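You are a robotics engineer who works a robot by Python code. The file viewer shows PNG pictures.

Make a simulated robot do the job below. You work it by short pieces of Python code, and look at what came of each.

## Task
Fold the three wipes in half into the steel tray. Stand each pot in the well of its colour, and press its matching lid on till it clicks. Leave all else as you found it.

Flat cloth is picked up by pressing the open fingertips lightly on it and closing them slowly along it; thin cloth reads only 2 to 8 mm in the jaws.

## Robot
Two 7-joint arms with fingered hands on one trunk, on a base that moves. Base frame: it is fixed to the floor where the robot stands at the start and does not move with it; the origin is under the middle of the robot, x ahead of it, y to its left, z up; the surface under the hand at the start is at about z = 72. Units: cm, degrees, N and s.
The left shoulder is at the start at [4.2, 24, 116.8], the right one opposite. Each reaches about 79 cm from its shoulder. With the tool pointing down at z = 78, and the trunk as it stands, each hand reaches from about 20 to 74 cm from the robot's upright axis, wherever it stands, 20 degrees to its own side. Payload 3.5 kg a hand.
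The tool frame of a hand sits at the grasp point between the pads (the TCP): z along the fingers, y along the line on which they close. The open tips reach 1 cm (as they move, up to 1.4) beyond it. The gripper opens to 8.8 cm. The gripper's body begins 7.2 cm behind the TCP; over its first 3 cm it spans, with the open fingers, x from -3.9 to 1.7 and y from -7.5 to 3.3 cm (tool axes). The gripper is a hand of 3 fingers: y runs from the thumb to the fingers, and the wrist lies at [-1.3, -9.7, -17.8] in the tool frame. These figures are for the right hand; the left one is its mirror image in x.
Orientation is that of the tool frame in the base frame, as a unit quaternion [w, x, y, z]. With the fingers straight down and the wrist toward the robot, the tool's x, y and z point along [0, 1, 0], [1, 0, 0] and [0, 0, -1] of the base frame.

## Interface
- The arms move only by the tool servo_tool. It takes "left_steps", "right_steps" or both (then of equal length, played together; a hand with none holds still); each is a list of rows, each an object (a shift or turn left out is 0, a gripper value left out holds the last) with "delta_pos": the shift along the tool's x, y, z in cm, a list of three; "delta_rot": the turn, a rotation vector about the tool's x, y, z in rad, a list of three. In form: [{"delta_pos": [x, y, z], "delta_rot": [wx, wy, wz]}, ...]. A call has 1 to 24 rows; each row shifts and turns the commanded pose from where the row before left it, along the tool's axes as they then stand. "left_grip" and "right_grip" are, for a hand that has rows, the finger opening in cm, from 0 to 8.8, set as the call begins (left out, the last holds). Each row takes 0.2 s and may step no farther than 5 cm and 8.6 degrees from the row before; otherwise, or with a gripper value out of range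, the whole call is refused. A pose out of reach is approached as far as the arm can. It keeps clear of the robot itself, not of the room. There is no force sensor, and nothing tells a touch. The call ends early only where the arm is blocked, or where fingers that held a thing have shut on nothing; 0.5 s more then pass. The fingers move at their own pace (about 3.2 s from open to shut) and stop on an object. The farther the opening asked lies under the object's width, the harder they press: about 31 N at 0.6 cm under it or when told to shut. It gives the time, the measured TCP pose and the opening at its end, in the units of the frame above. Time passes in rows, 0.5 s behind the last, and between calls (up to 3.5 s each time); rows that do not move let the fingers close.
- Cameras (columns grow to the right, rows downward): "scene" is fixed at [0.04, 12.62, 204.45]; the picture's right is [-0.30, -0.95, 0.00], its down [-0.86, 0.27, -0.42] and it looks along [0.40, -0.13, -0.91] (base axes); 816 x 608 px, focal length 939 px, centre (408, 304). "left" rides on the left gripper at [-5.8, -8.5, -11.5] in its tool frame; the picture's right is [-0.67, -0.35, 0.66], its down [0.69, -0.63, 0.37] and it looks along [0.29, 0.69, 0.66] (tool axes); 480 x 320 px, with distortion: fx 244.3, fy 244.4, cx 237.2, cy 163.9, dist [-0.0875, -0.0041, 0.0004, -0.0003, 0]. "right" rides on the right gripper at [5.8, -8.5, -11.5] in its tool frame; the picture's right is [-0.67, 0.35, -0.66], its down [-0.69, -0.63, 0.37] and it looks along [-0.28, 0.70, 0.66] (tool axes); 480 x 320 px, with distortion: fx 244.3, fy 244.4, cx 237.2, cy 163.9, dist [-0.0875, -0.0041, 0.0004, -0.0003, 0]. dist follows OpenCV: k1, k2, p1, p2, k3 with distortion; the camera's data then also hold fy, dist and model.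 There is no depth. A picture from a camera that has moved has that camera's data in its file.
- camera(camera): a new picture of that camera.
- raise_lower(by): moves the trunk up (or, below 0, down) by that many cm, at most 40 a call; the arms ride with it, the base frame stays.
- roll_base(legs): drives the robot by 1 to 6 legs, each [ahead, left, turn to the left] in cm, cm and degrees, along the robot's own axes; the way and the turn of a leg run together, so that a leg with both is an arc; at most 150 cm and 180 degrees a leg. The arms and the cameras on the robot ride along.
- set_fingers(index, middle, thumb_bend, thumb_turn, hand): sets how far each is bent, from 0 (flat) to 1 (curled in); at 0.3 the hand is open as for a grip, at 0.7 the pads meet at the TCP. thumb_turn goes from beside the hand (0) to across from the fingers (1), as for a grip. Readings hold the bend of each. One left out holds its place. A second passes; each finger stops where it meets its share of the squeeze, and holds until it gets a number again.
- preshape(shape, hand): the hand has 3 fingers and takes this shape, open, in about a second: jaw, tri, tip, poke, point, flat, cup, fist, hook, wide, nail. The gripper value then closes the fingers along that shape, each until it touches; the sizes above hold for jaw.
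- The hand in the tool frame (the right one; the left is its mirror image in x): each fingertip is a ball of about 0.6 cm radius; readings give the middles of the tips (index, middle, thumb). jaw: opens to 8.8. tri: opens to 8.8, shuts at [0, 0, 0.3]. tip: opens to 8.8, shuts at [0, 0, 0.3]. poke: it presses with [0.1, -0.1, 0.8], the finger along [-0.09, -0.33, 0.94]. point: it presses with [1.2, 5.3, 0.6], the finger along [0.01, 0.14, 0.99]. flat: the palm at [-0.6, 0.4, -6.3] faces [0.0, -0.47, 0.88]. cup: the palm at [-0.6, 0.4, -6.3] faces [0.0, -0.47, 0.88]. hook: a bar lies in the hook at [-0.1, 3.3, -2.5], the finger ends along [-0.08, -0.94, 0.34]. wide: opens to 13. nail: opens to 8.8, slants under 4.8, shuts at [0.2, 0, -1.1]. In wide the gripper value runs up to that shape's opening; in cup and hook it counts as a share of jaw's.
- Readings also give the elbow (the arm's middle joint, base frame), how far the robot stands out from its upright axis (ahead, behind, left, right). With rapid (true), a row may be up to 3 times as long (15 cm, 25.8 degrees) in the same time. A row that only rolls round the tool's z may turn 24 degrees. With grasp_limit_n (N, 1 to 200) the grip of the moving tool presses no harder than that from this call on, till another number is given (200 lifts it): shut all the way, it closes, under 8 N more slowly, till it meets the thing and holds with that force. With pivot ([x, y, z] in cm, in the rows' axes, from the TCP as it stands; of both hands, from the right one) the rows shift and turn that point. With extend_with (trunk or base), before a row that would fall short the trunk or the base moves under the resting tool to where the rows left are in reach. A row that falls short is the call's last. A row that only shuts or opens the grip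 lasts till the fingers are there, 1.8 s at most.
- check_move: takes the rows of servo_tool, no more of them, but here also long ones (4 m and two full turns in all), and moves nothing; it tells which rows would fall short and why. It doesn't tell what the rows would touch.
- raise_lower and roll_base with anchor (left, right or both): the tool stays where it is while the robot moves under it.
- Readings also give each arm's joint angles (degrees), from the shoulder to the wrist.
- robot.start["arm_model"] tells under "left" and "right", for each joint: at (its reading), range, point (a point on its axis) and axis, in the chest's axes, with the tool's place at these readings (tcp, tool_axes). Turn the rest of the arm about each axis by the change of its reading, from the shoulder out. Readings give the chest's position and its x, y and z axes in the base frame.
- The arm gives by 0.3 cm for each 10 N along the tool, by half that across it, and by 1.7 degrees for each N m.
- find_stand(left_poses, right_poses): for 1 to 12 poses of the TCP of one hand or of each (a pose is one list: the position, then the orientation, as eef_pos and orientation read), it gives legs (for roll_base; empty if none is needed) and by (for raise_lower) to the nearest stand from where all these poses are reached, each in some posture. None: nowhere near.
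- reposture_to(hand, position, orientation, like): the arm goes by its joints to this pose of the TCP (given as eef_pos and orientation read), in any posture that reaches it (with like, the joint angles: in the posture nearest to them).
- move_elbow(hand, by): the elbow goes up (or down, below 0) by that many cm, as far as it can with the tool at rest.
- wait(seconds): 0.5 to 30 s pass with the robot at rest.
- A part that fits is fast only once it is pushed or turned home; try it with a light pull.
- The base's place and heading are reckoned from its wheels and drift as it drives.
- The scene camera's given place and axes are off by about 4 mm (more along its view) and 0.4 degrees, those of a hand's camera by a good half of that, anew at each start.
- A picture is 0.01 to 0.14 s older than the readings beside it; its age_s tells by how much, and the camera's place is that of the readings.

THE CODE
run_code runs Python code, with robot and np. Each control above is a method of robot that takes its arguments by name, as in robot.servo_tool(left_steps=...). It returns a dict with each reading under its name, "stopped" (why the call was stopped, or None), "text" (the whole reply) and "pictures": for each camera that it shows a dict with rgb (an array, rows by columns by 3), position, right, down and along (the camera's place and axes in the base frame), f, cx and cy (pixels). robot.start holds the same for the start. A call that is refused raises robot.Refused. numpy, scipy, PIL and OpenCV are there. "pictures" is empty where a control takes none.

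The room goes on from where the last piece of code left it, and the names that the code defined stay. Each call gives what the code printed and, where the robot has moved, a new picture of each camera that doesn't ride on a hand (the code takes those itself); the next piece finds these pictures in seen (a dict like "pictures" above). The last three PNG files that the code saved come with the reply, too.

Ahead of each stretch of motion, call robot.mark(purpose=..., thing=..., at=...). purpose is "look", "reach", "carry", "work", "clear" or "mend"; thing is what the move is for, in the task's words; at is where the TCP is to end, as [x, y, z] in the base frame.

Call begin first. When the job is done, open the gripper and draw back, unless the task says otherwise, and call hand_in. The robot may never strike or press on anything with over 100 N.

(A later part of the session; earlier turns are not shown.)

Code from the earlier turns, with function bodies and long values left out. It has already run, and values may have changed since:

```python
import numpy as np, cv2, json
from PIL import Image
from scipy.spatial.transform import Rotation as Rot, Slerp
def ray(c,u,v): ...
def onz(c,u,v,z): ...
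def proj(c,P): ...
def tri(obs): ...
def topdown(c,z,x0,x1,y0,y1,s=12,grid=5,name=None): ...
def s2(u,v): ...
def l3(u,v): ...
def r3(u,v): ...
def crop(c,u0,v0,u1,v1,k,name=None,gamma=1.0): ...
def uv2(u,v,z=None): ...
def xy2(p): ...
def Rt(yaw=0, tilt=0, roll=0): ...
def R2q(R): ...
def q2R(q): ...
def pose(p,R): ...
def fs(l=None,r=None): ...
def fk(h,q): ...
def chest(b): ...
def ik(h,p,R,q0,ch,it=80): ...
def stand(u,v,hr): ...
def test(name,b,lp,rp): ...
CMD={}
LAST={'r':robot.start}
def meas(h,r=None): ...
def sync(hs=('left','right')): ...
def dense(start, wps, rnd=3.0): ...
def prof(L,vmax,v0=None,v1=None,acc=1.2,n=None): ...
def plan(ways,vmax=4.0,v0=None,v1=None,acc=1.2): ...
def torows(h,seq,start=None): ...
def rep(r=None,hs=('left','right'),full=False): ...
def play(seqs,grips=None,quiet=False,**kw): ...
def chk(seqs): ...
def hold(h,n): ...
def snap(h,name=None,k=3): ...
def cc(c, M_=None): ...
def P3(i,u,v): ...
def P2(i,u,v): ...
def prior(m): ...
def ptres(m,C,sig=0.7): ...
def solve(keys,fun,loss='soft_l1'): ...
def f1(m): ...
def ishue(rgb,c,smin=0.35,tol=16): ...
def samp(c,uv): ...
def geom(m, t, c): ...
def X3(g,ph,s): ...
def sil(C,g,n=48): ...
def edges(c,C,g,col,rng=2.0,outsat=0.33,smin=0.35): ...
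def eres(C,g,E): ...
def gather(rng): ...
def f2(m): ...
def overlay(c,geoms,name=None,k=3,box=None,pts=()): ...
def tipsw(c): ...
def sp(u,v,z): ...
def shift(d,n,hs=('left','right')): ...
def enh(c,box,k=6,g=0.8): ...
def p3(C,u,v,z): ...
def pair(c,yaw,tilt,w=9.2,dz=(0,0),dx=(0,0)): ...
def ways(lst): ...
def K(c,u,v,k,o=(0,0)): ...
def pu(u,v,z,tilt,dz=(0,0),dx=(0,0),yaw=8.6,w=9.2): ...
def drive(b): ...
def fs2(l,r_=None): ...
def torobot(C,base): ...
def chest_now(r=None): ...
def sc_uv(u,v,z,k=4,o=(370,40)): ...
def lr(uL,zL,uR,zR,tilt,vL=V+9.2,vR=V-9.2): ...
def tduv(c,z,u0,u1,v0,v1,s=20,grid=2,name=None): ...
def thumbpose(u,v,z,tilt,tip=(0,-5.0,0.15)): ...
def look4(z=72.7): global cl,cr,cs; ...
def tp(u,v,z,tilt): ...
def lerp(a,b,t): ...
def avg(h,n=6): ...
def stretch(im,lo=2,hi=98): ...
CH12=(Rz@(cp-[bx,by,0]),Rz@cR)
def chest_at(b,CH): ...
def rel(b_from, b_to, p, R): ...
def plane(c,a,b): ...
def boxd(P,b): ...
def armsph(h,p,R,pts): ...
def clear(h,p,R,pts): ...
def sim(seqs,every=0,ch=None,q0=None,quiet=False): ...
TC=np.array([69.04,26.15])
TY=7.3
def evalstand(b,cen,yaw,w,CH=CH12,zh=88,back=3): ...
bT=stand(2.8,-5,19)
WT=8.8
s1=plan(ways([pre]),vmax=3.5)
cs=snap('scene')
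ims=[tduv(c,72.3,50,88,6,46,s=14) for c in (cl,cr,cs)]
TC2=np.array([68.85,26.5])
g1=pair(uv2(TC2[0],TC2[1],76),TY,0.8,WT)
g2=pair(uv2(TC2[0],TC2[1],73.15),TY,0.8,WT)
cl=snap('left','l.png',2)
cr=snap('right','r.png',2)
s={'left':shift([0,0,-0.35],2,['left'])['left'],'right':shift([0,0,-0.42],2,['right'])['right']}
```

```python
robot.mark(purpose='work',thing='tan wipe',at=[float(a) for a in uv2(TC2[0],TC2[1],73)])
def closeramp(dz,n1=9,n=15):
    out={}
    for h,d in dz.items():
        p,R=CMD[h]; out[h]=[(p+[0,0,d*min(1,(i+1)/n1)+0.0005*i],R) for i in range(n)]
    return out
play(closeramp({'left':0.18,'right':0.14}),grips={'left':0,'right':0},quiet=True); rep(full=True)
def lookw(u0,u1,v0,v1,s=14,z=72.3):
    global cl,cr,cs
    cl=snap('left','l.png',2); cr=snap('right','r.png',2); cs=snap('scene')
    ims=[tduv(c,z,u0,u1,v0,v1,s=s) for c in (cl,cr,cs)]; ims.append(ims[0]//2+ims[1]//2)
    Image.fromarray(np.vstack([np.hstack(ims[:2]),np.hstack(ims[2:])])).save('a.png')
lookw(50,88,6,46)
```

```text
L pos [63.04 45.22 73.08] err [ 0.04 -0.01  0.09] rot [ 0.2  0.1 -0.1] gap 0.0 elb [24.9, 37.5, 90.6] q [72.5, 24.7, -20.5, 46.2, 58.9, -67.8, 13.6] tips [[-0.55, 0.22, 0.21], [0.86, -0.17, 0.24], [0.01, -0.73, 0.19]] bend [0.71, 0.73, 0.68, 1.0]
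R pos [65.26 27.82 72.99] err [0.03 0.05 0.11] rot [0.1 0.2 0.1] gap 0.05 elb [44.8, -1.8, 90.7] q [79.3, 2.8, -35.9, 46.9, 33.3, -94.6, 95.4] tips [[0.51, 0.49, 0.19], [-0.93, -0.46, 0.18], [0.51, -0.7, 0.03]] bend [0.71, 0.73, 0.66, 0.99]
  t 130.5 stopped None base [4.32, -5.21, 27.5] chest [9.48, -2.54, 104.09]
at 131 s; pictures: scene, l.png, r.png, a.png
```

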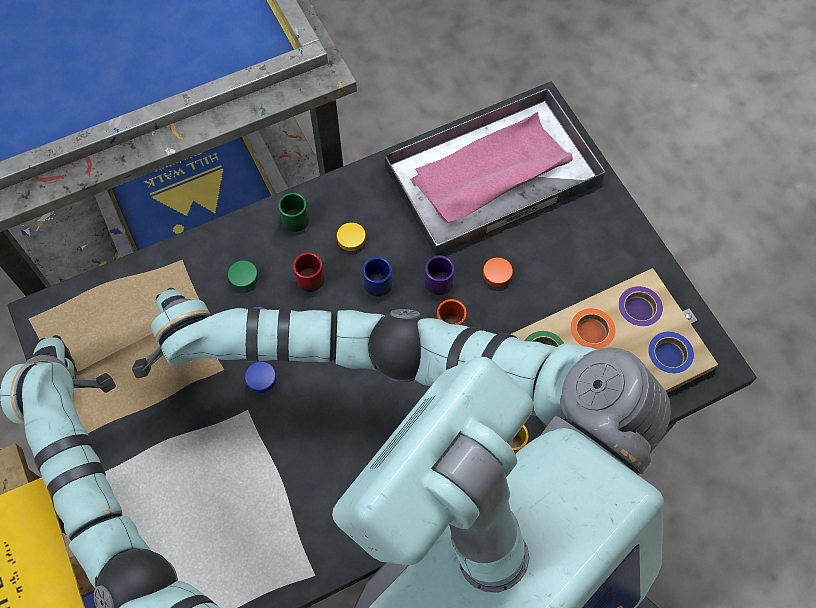

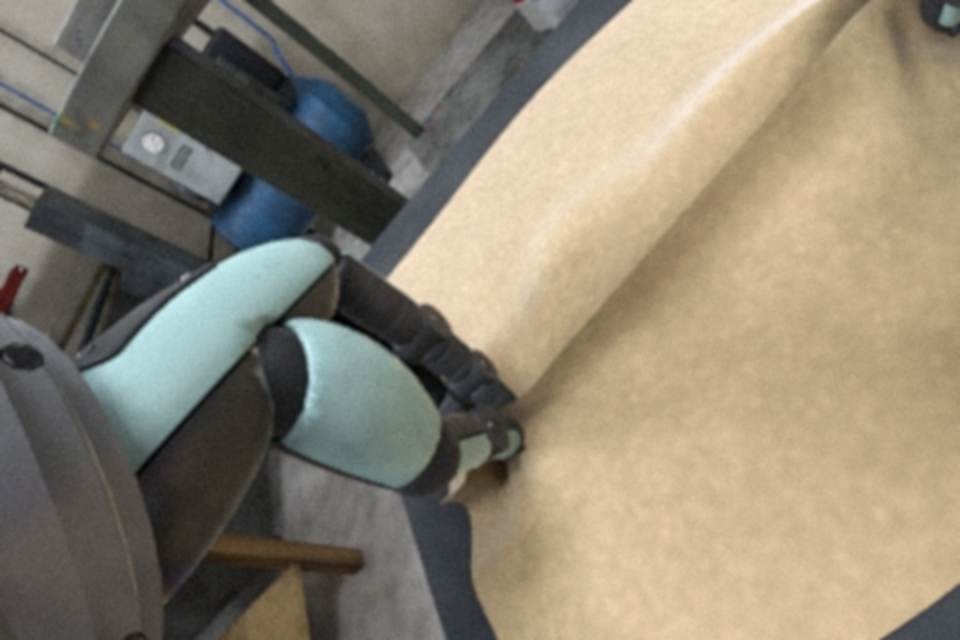

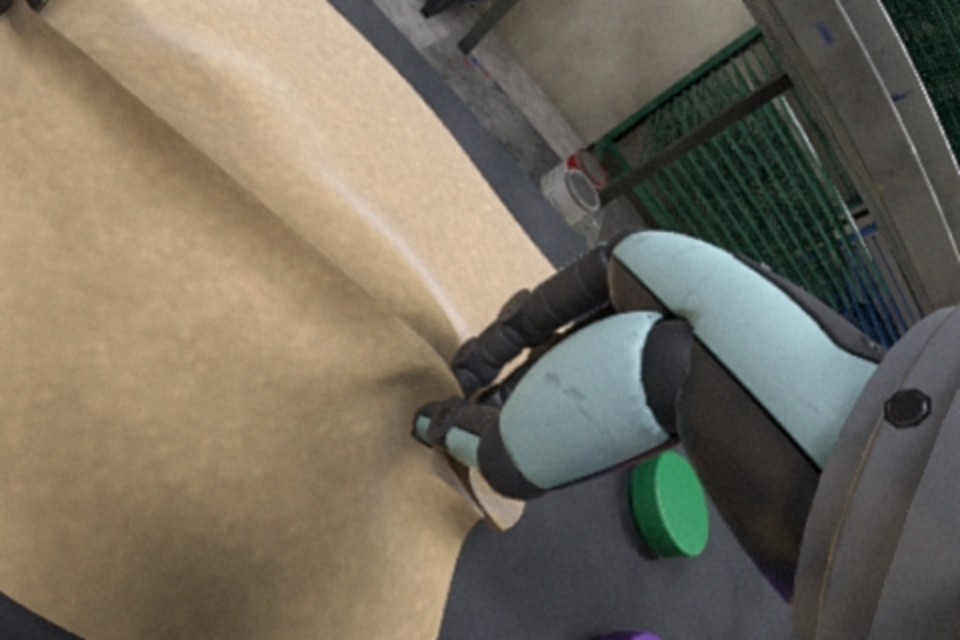

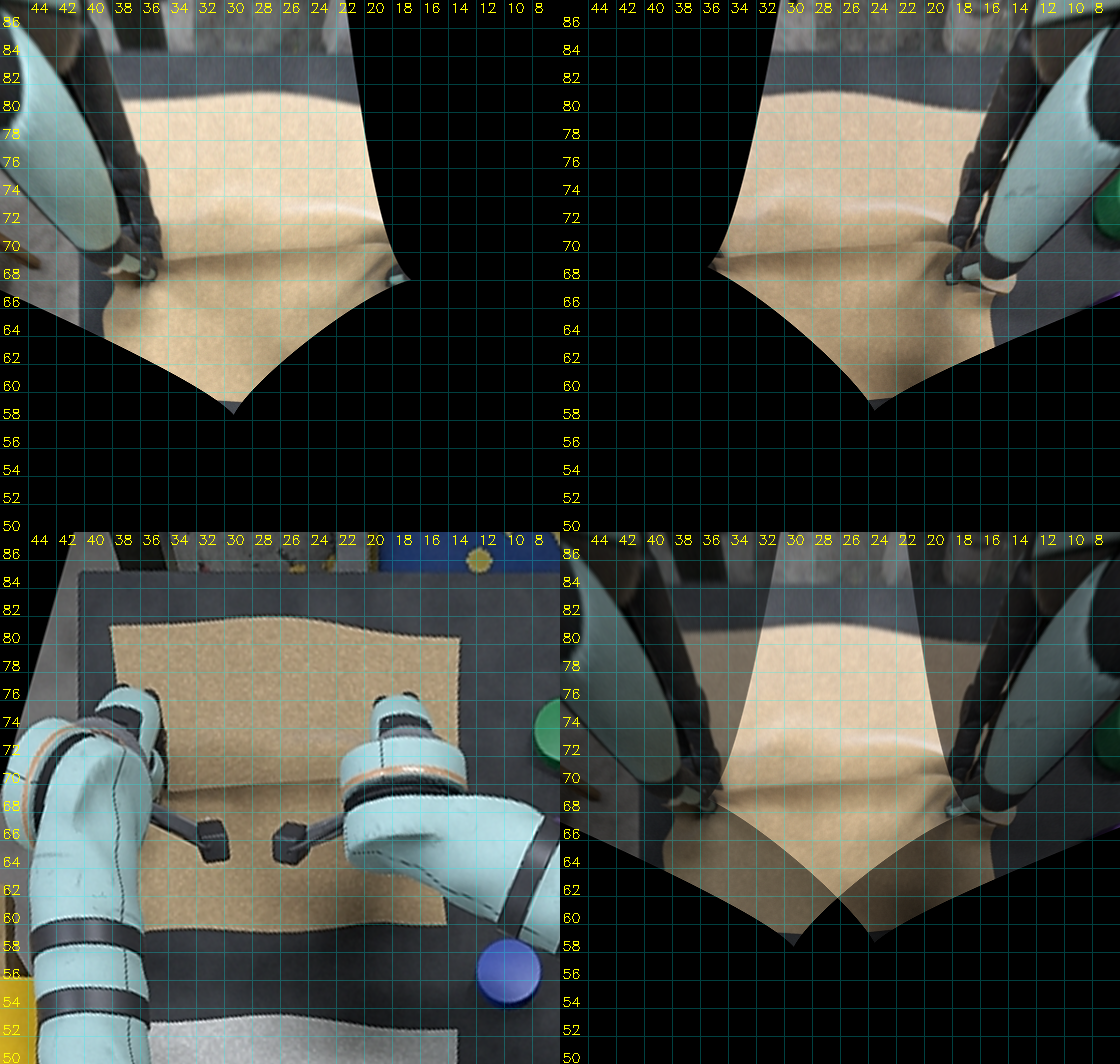

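```python
robot.mark(purpose='carry',thing='tan wipe',at=[float(a) for a in uv2(72,-39,76)])
up=pair(uv2(TC2[0]-0.3,TC2[1],78.5),TY,2,WT)
s=plan(ways([up]),vmax=1.6,v0=0.5,v1=1.0); play(s,quiet=True); rep(full=True)
lookw(50,88,6,46)
```

```text
L pos [62.71 45.21 78.56] err [0.01 0.03 0.06] rot [ 0.1 -0.   0.2] gap 0.0 elb [24.2, 38.9, 91.3] q [72.7, 27.7, -18.6, 56.0, 61.4, -77.3, 20.8] tips [[-0.54, 0.15, 0.33], [0.99, -0.33, 0.26], [-0.1, -0.62, 0.15]] bend [0.71, 0.73, 0.69, 1.0]
R pos [64.94 27.73 78.63] err [0.01 0.01 0.13] rot [0.  0.2 0.2] gap 0.02 elb [45.8, -2.1, 91.6] q [80.9, 4.6, -33.2, 55.7, 38.3, -106.5, 98.2] tips [[0.46, 0.49, 0.21], [-0.93, -0.46, 0.18], [0.51, -0.7, 0.03]] bend [0.71, 0.73, 0.66, 0.99]
  t 132.2 stopped None base [4.32, -5.22, 27.5] chest [9.52, -2.5, 104.05]
at 134 s; pictures: scene, l.png, r.png, a.png
```

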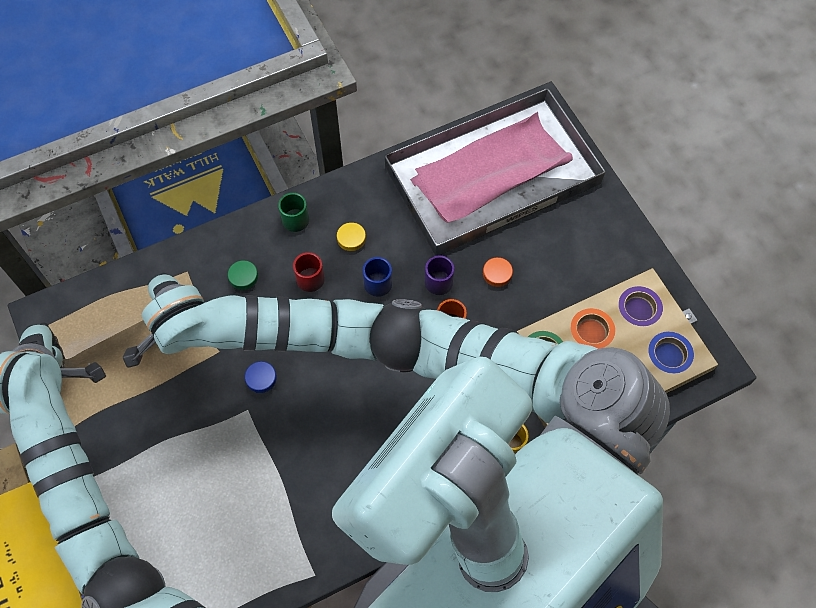

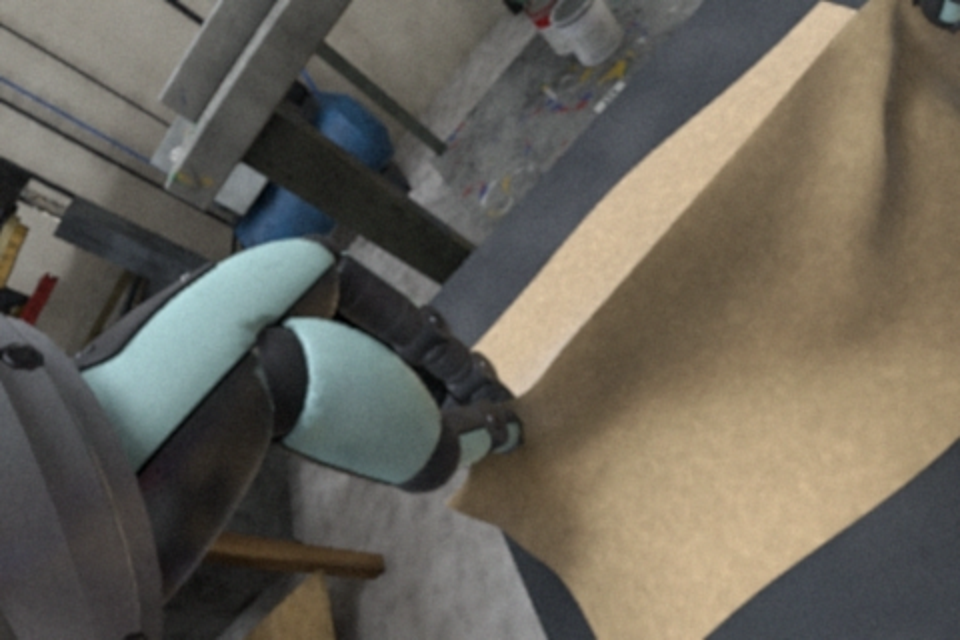

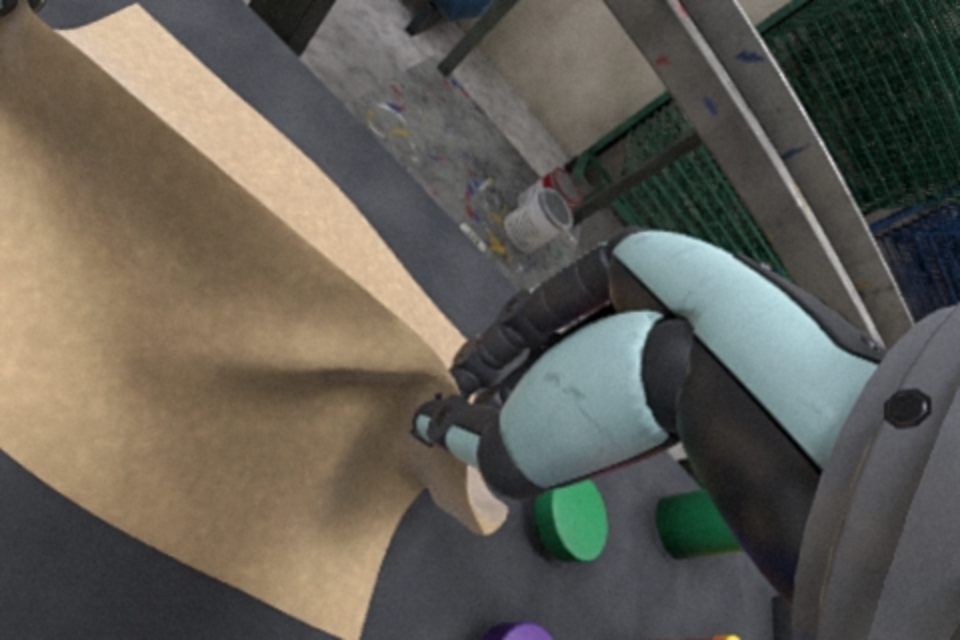

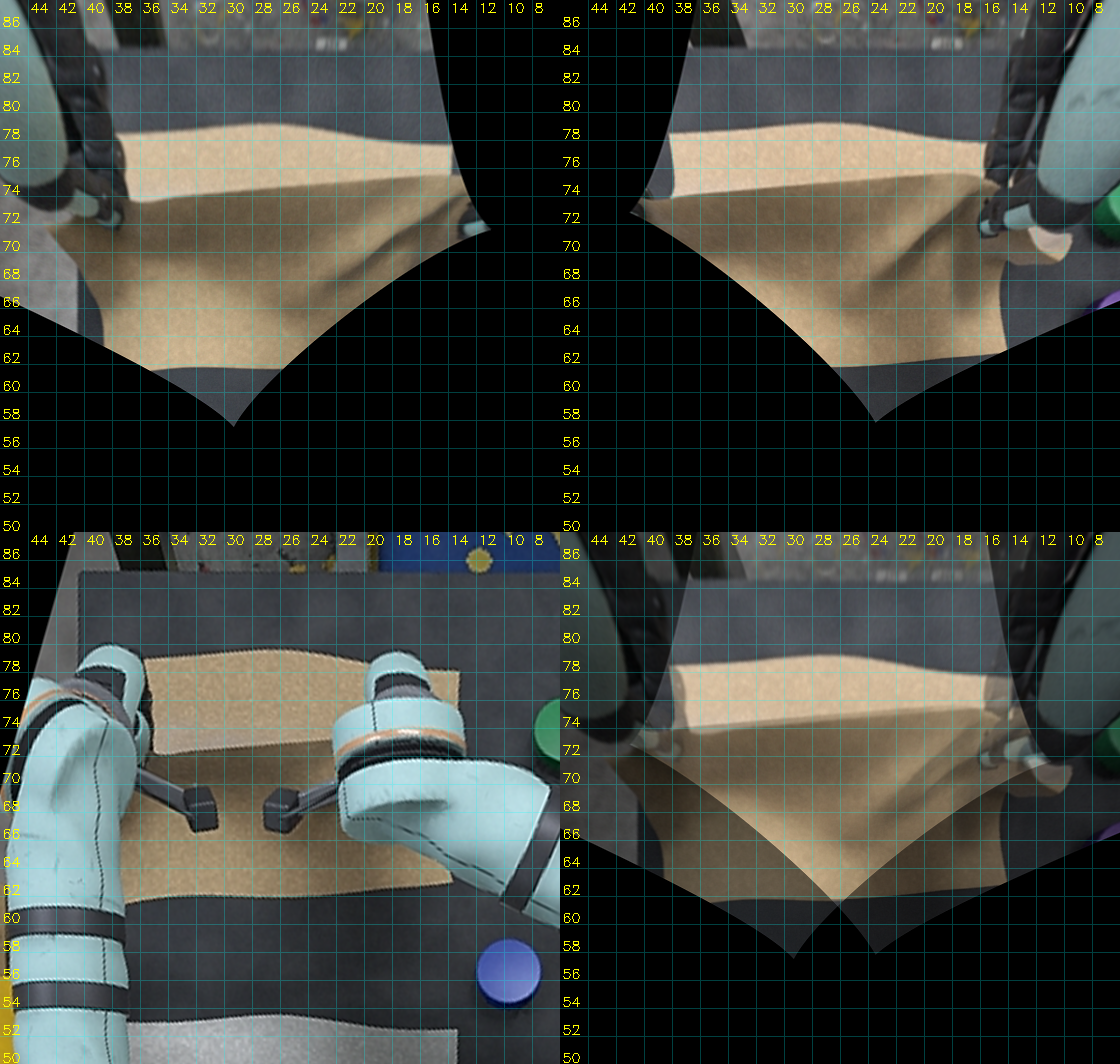

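```python
bR=stand(2.5,-28.65,-8.2); b1=LAST['r']['robot x, y, heading']
hovR=pu(76.5,-38.8,93,14,w=WT)
pre=[rel(bR,b1,*a) for a in hovR]
print([xy2(a[0]).round(1) for a in pre])
up=pair(uv2(TC2[0]-0.3,TC2[1],89.5),TY,6,WT)
s1=plan(ways([up,pre]),vmax=2.6,v0=1.0,v1=0.6,acc=0.6); print(len(s1['left'])); r1=sim(s1); o=chk(s1)
q0={h:r1[h][2] for h in r1}
for t in np.linspace(0,1,7):
    b=np.array(b1)*(1-t)+np.array(bR)*t
    r_=sim({h:[rel(b1,b,*pre[i])] for i,h in enumerate(('left','right'))},ch=chest_at(b,CH12),q0=q0,quiet=True)
    print(round(t,2),[(r_[h][1][:2]) for h in r_],[xy2(rel(b1,b,*a)[0]).round(0) for a in pre])
lay=[pu(79.3,-38.8,88.5,20,w=WT),pu(76.5,-38.8,83,20,w=WT),pu(73,-38.8,81,20,w=WT),pu(68.7,-38.8,76.2,20,w=WT),pu(65.5,-38.8,79,18,w=WT)]
sim(ways(lay),every=1,ch=chest_at(bR,CH12),q0=q0);
```

```text
[array([70. , 26.7, 93. ]), array([78., 11., 93.])]
15
left max err 0.01 clear (4.6, 'upper/bench', 0) q end [  82.   20.  -23.   74.   42. -105.   75.] elb [34. 30. 94.]
right max err 0.00 clear (10.6, 'body/screen', 14) q end [ 84.  26. -27.  67.  52. -87.  55.] elb [ 51. -18.  96.]
check: every row is in reach
left fingertips at the last pose, as now bent (base frame): [[65.7, 36.6, 92.8], [64.5, 37.4, 92.7], [64.8, 36.4, 92.8]]
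right fingertips at the last pose, as now bent (base frame): [[75.7, 23.1, 93.0], [75.7, 21.6, 92.7], [74.7, 22.5, 92.8]]
0.0 [(9.0, 'upper/bench'), (10.6, 'body/screen')] [array([70., 27., 93.]), array([78., 11., 93.])]
0.17 [(13.9, 'upper/bench'), (10.0, 'body/screen')] [array([72., 18., 93.]), array([79.,  1., 93.])]
0.33 [(15.4, 'body/screen'), (9.8, 'body/screen')] [array([74.,  8., 93.]), array([79., -8., 93.])]
0.5 [(14.2, 'body/screen'), (10.8, 'body/screen')] [array([75., -1., 93.]), array([ 79., -18.,  93.])]
0.67 [(13.4, 'body/screen'), (16.1, 'upper/rack')] [array([ 76., -11.,  93.]), array([ 79., -28.,  93.])]
0.83 [(13.4, 'body/screen'), (16.2, 'upper/rack')] [array([ 77., -20.,  93.]), array([ 78., -38.,  93.])]
1.0 [(12.6, 'upper/potorange'), (17.9, 'upper/rack')] [array([ 76., -30.,  93.]), array([ 77., -48.,  93.])]
left max err 0.01 clear (3.3, 'upper/table', 4) q end [  53.   19.  -32.  103.   25. -107.   87.] elb [38. -6. 81.]
  0 e0.0 q[77, 22, -29, 72, 32, -90, 75] elb[46.0, -9.0, 92.0] (11.9, 'upper/potorange')
  1 e0.0 q[69, 22, -32, 79, 27, -89, 79] elb[44.0, -7.0, 88.0] (9.2, 'fore/potorange')
  2 e0.0 q[63, 21, -32, 87, 26, -94, 82] elb[42.0, -6.0, 86.0] (7.3, 'fore/potorange')
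  3 e0.0 q[55, 21, -36, 94, 20, -95, 87] elb[39.0, -5.0, 82.0] (4.3, 'upper/table')
  4 e0.0 q[53, 19, -32, 103, 25, -107, 87] elb[38.0, -6.0, 81.0] (3.3, 'upper/table')
right max err 0.01 clear (4.7, 'body/tray', 3) q end [ 54.  29. -31. 101.  35. -85.  67.] elb [ 30. -66.  83.]
  0 e0.0 q[81, 24, -31, 63, 41, -70, 52] elb[39.0, -61.0, 94.0] (16.0, 'upper/rack')
  1 e0.0 q[72, 25, -32, 72, 36, -69, 56] elb[37.0, -62.0, 90.0] (11.5, 'body/tray')
  2 e0.0 q[65, 27, -32, 82, 34, -73, 61] elb[34.0, -64.0, 87.0] (9.5, 'body/tray')
  3 e0.0 q[56, 28, -34, 91, 28, -73, 64] elb[31.0, -65.0, 84.0] (4.7, 'body/tray')
  4 e0.0 q[54, 29, -31, 101, 35, -85, 67] elb[30.0, -66.0, 83.0] (8.2, 'body/tray')
at 134 s; pictures: scene
```

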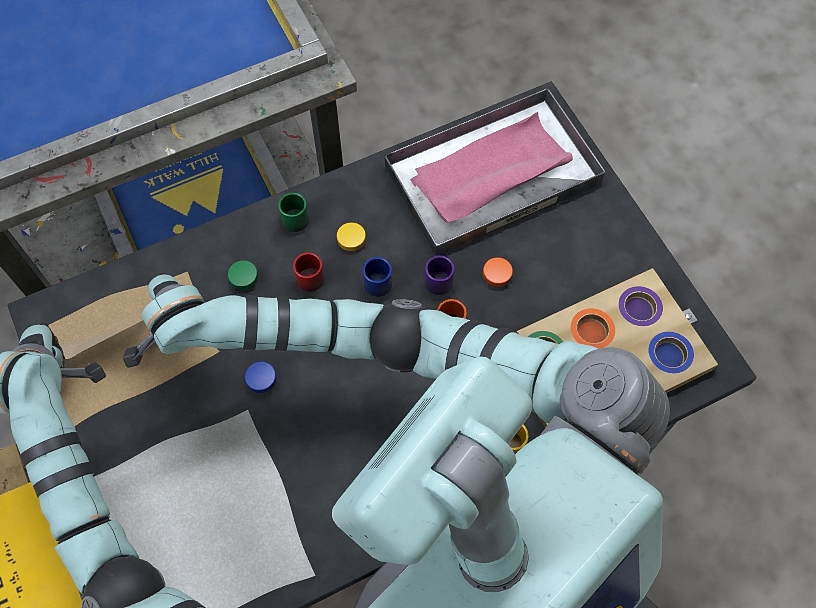

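```python
def cen(P):  # pair -> (centre,R,half width)
    return (P[0][0]+P[1][0])/2,P[0][1],np.linalg.norm(P[0][0]-P[1][0])/2
def planpair(lst,vmax=3,v0=None,v1=None,acc=1.2,rnd=3.0):
    cur=(CMD['left'],CMD['right']); c0,R0,w0=cen(cur)
    s,X,sl=dense((c0,R0),[cen(P)[:2] for P in lst],rnd)
    f=prof(s[-1],vmax,v0,v1,acc); ss=np.clip(f*s[-1],0,s[-1]); Ps=np.stack([np.interp(ss,s,X[:,k]) for k in range(3)],1); Rs=sl(ss).as_matrix()
    c1,R1,w1=cen(lst[-1]); out={}
    for i,h in enumerate(('left','right')):
        o0=R0.T@(cur[i][0]-c0); o1=R1.T@(lst[-1][i][0]-c1); d0=Rot.from_matrix(R0.T@cur[i][1]).as_rotvec()
        out[h]=[(p+R@(o0*(1-t)+o1*t),R@Rot.from_rotvec(d0*(1-t)).as_matrix()) for p,R,t in zip(Ps,Rs,f)]
    return out
s1=planpair([up,pre],vmax=2.6,v0=1.0,v1=0.6,acc=0.6)
print([round(np.linalg.norm(a[0]-b[0]),2) for a,b in zip(s1['left'],s1['right'])])
play(s1)
drive(bR)
rep(full=True)
look4(73)
```

```text
[np.float64(17.6), np.float64(17.6), np.float64(17.6), np.float64(17.6), np.float64(17.6), np.float64(17.6), np.float64(17.6), np.float64(17.6), np.float64(17.6), np.float64(17.6), np.float64(17.6), np.float64(17.6), np.float64(17.6), np.float64(17.6), np.float64(17.6)]
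L pos [65.19 36.83 93.05] err [-0.01 -0.04  0.05] rot [ 0.1 -0.1 -0. ] gap 0.0 elb [28.4, 34.7, 94.0]
R pos [75.49 22.48 93.03] err [ 0.02 -0.09  0.03] rot [ 0.2 -0.  -0. ] gap 0.02 elb [52.6, -10.0, 96.2]
  t 138.4 stopped None base [4.33, -5.21, 27.5] chest [9.54, -2.6, 104.15]
leg [-3.16, -22.87, -27.1] aim [  6.76 -27.95   0.4 ] took 2.5
L pos [ 80.25 -19.01  93.08] err [0. 0. 0.] rot [0. 0. 0.] gap 0.0 elb [46.7, -3.7, 94.1]
R pos [ 82.77 -36.45  93.05] err [0. 0. 0.] rot [0. 0. 0.] gap 0.0 elb [47.4, -54.5, 96.3]
  t 140.9 stopped None base [6.87, -27.85, 0.3] chest [12.67, -28.16, 104.15]
L pos [ 80.25 -19.01  93.08] err [0. 0. 0.] rot [0. 0. 0.] gap 0.0 elb [46.7, -3.7, 94.1] q [81.2, 19.4, -21.9, 74.6, 41.4, -105.9, 74.8] tips [[-0.45, 0.14, 0.29], [0.91, -0.49, 0.22], [-0.24, -0.6, 0.16]] bend [0.71, 0.73, 0.69, 1.0]
R pos [ 82.77 -36.45  93.05] err [0. 0. 0.] rot [0. 0. 0.] gap 0.0 elb [47.4, -54.5, 96.3] q [83.9, 25.3, -25.6, 67.8, 51.4, -87.4, 54.5] tips [[0.42, 0.59, 0.17], [-0.86, -0.55, 0.1], [0.52, -0.61, 0.13]] bend [0.71, 0.73, 0.66, 0.99]
  t 140.9 stopped None base [6.87, -27.85, 0.3] chest [12.67, -28.16, 104.15]
[array([ 76.71, -31.25,  92.83]), array([ 76.09, -29.88,  92.75]), array([ 75.96, -31.03,  92.78])]
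[array([ 77.01, -48.  ,  93.03]), array([ 75.87, -49.27,  92.82]), array([ 75.83, -47.89,  92.78])]
at 142 s; pictures: scene, l.png, r.png, a.png
```

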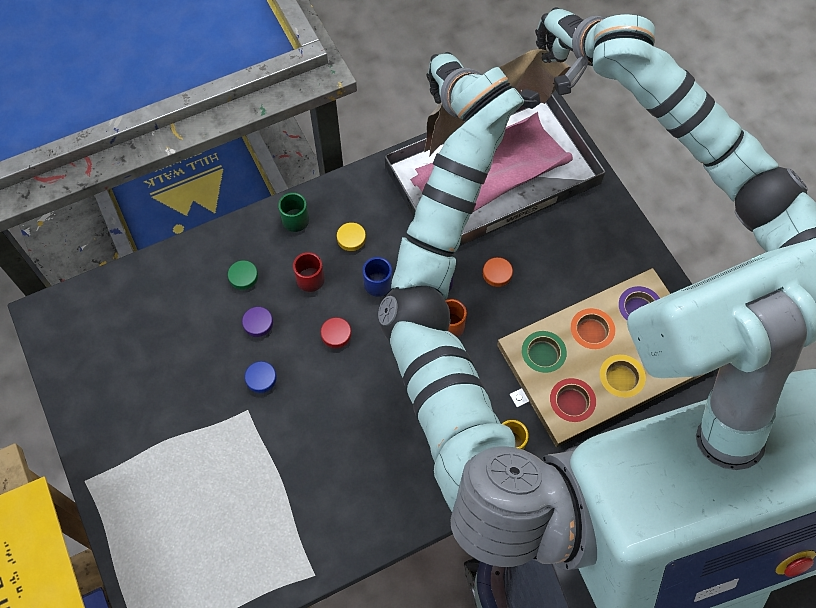

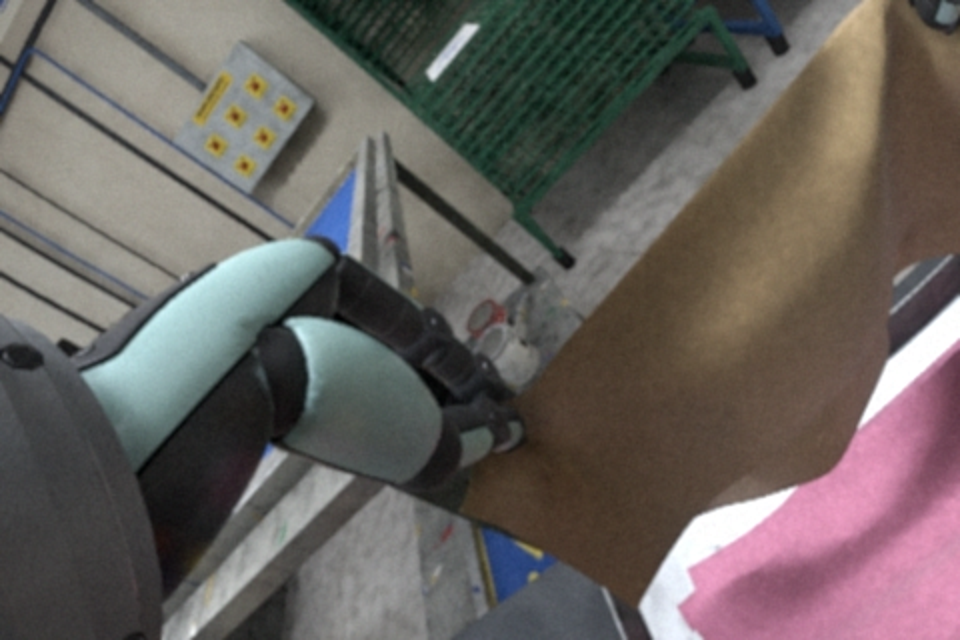

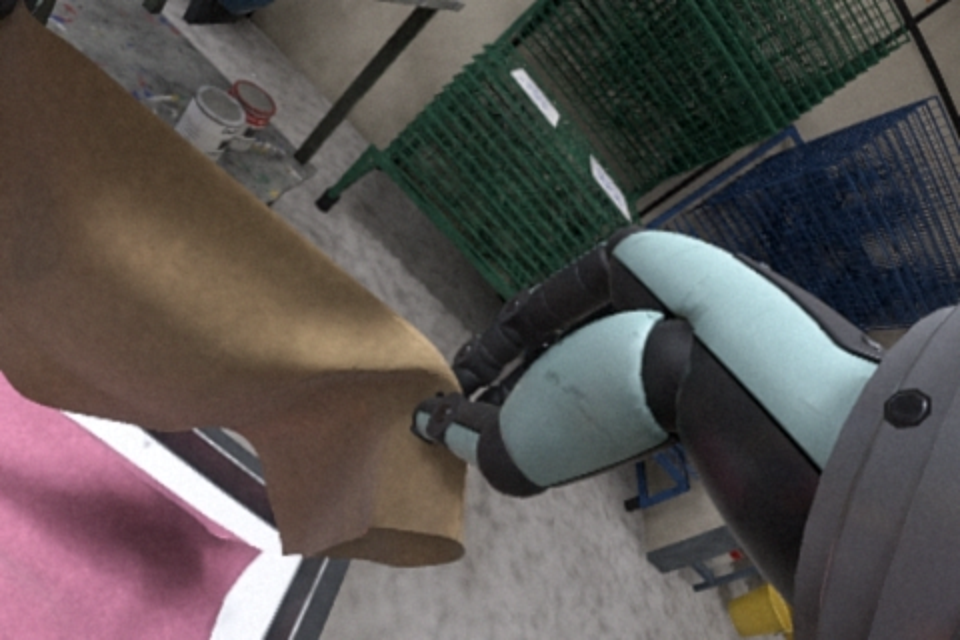

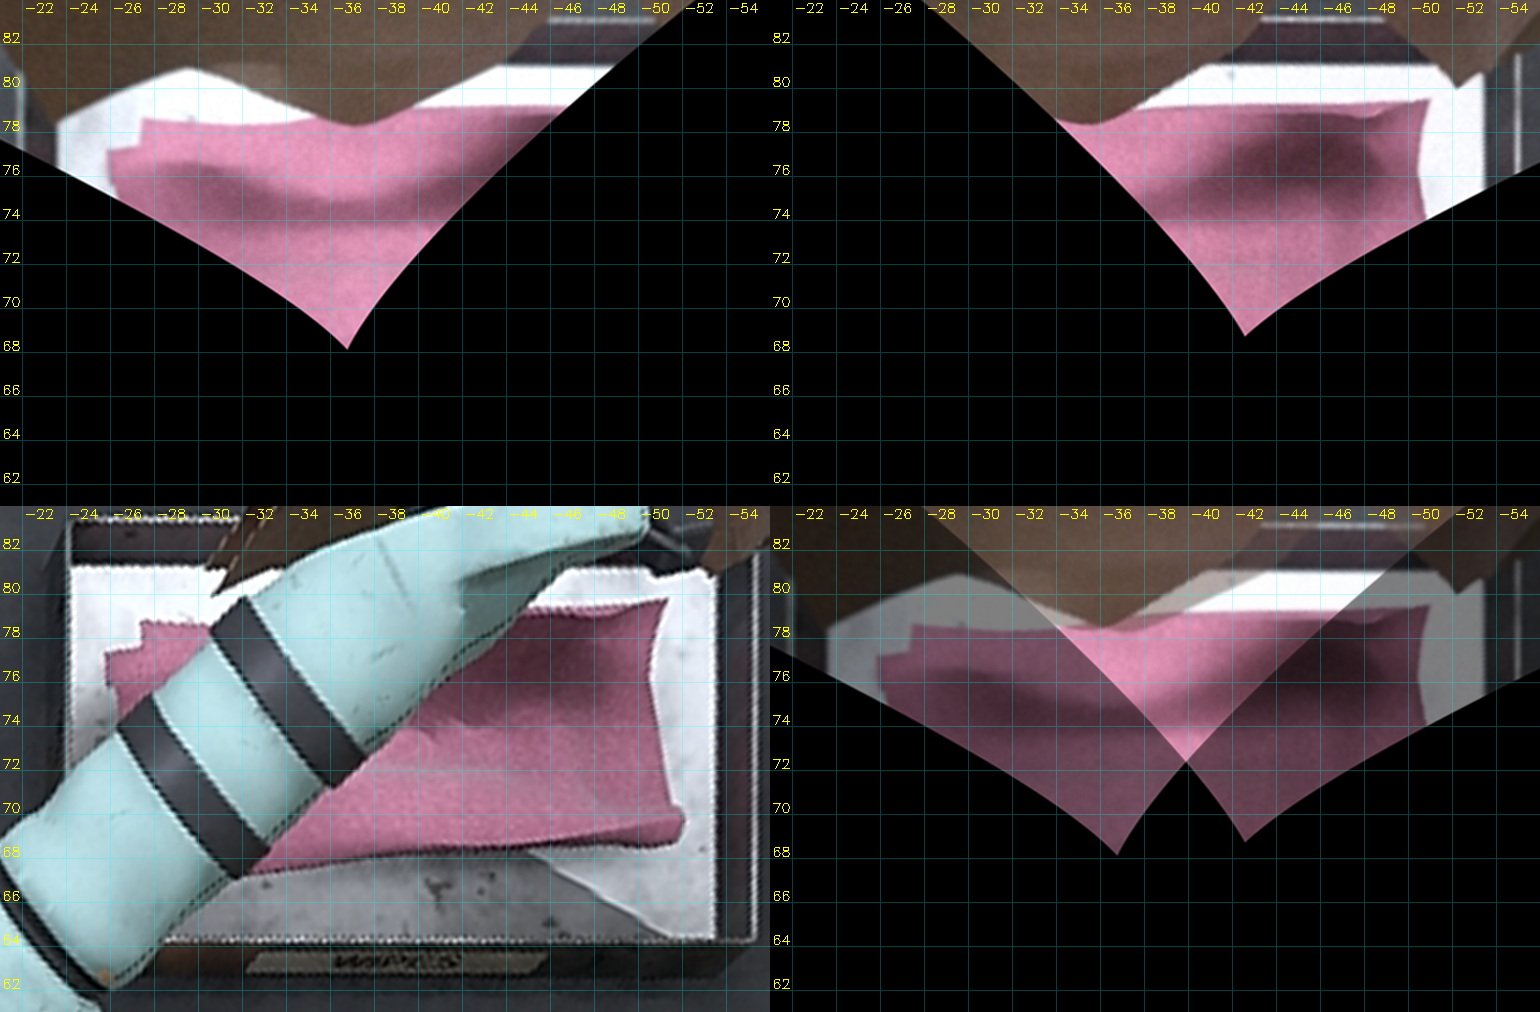

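```python
print([xy2(np.array(cc(c)['position'])).round(1) for c in (cl,cr,cs)])
ims=[]
for z in (79,81,83):
    a=tduv(cl,z,68,84,-54,-24,s=22); b=tduv(cr,z,68,84,-54,-24,s=22); ims.append(np.hstack([a,b]))
Image.fromarray(np.vstack(ims)).save('a.png')
crop(cs,400,0,640,220,5,'b.png',gamma=0.7);
```

```text
[array([ 65.2, -36.7, 102.1]), array([ 65.5, -42.5, 102.1]), array([  1.5,  11.7, 204.3])]
at 142 s; pictures: a.png, b.png
```

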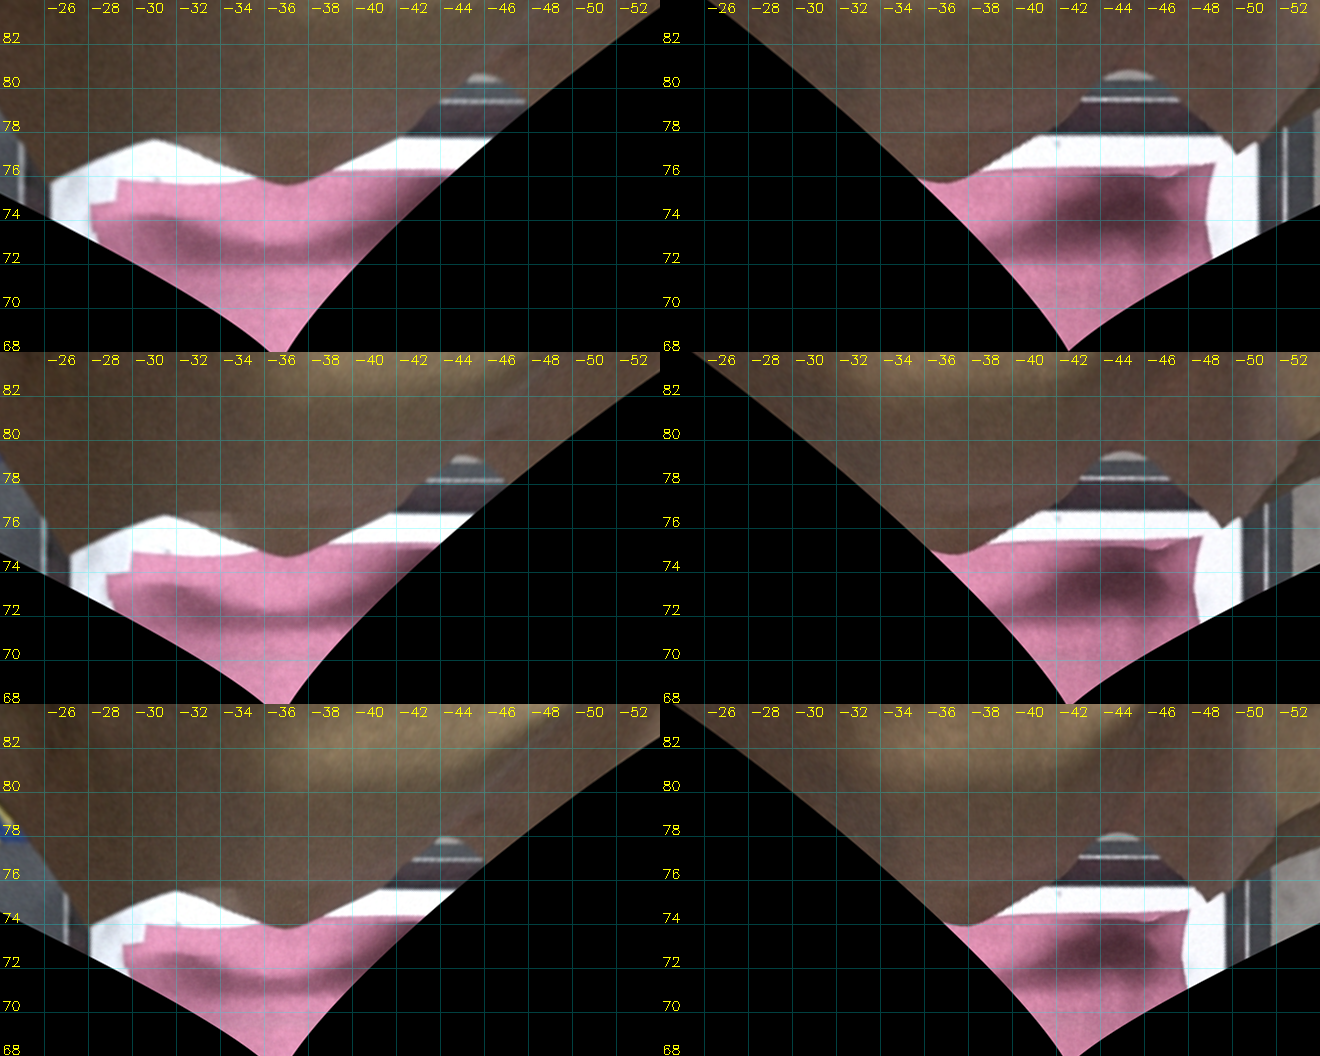

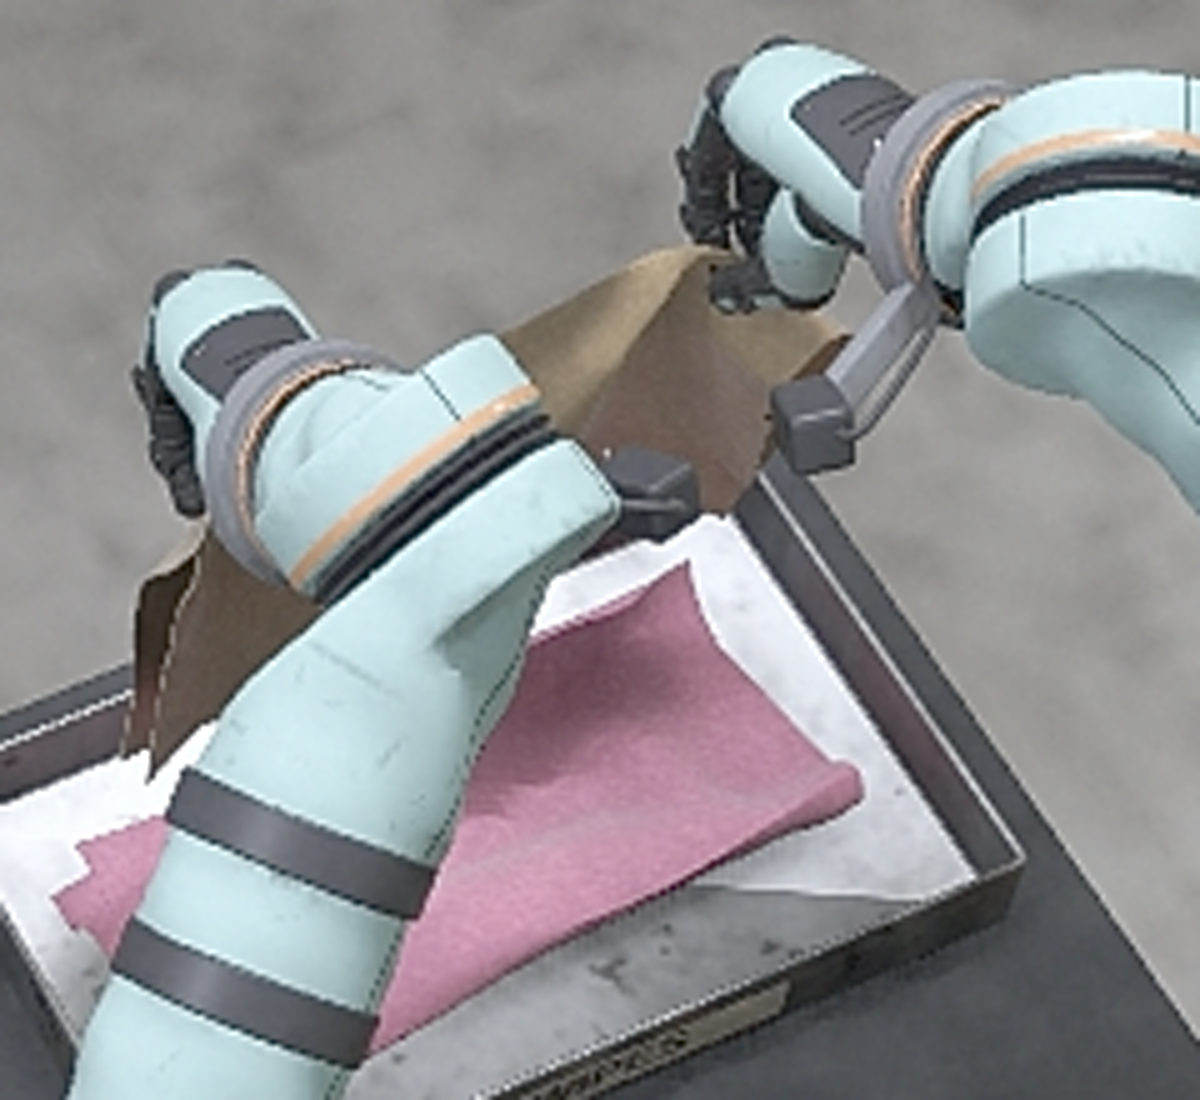

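```python
robot.mark(purpose='work',thing='tan wipe',at=[float(a) for a in uv2(68.3,-38.5,76.2)])
VC=-38.5
lay=[pu(79.7,VC,88.2,18,w=WT),pu(79.0,VC,86.3,19,w=WT),pu(75.4,VC,83.3,20,w=WT),pu(72.0,VC,80.6,20,w=WT)]
s=planpair(lay,vmax=1.8,v0=0.9,v1=0.9,rnd=1.5); sim(s); play(s)
look4(72.9)
```

```text
left max err 0.00 clear (7.0, 'fore/potorange', 10) q end [ 61.  21. -31.  89.  25. -95.  82.] elb [41. -6. 85.]
right max err 0.00 clear (9.1, 'body/tray', 10) q end [ 64.  26. -32.  83.  33. -74.  61.] elb [ 34. -64.  87.]
L pos [ 75.63 -18.54  80.52] err [-0.    0.06 -0.08] rot [-0.1  0.1  0. ] gap 0.0 elb [41.1, -0.1, 84.8]
R pos [ 78.22 -35.99  80.62] err [-0.04  0.01  0.02] rot [-0.2  0.2  0. ] gap 0.0 elb [42.2, -57.7, 86.6]
  t 145.4 stopped None base [6.88, -27.82, 0.3] chest [12.62, -28.02, 104.18]
[array([ 72.24, -30.09,  80.3 ]), array([ 71.62, -28.73,  80.15]), array([ 71.5 , -29.92,  80.15])]
[array([ 72.57, -46.86,  80.66]), array([ 71.48, -48.14,  80.34]), array([ 71.43, -46.76,  80.29])]
at 146 s; pictures: scene, l.png, r.png, a.png
```

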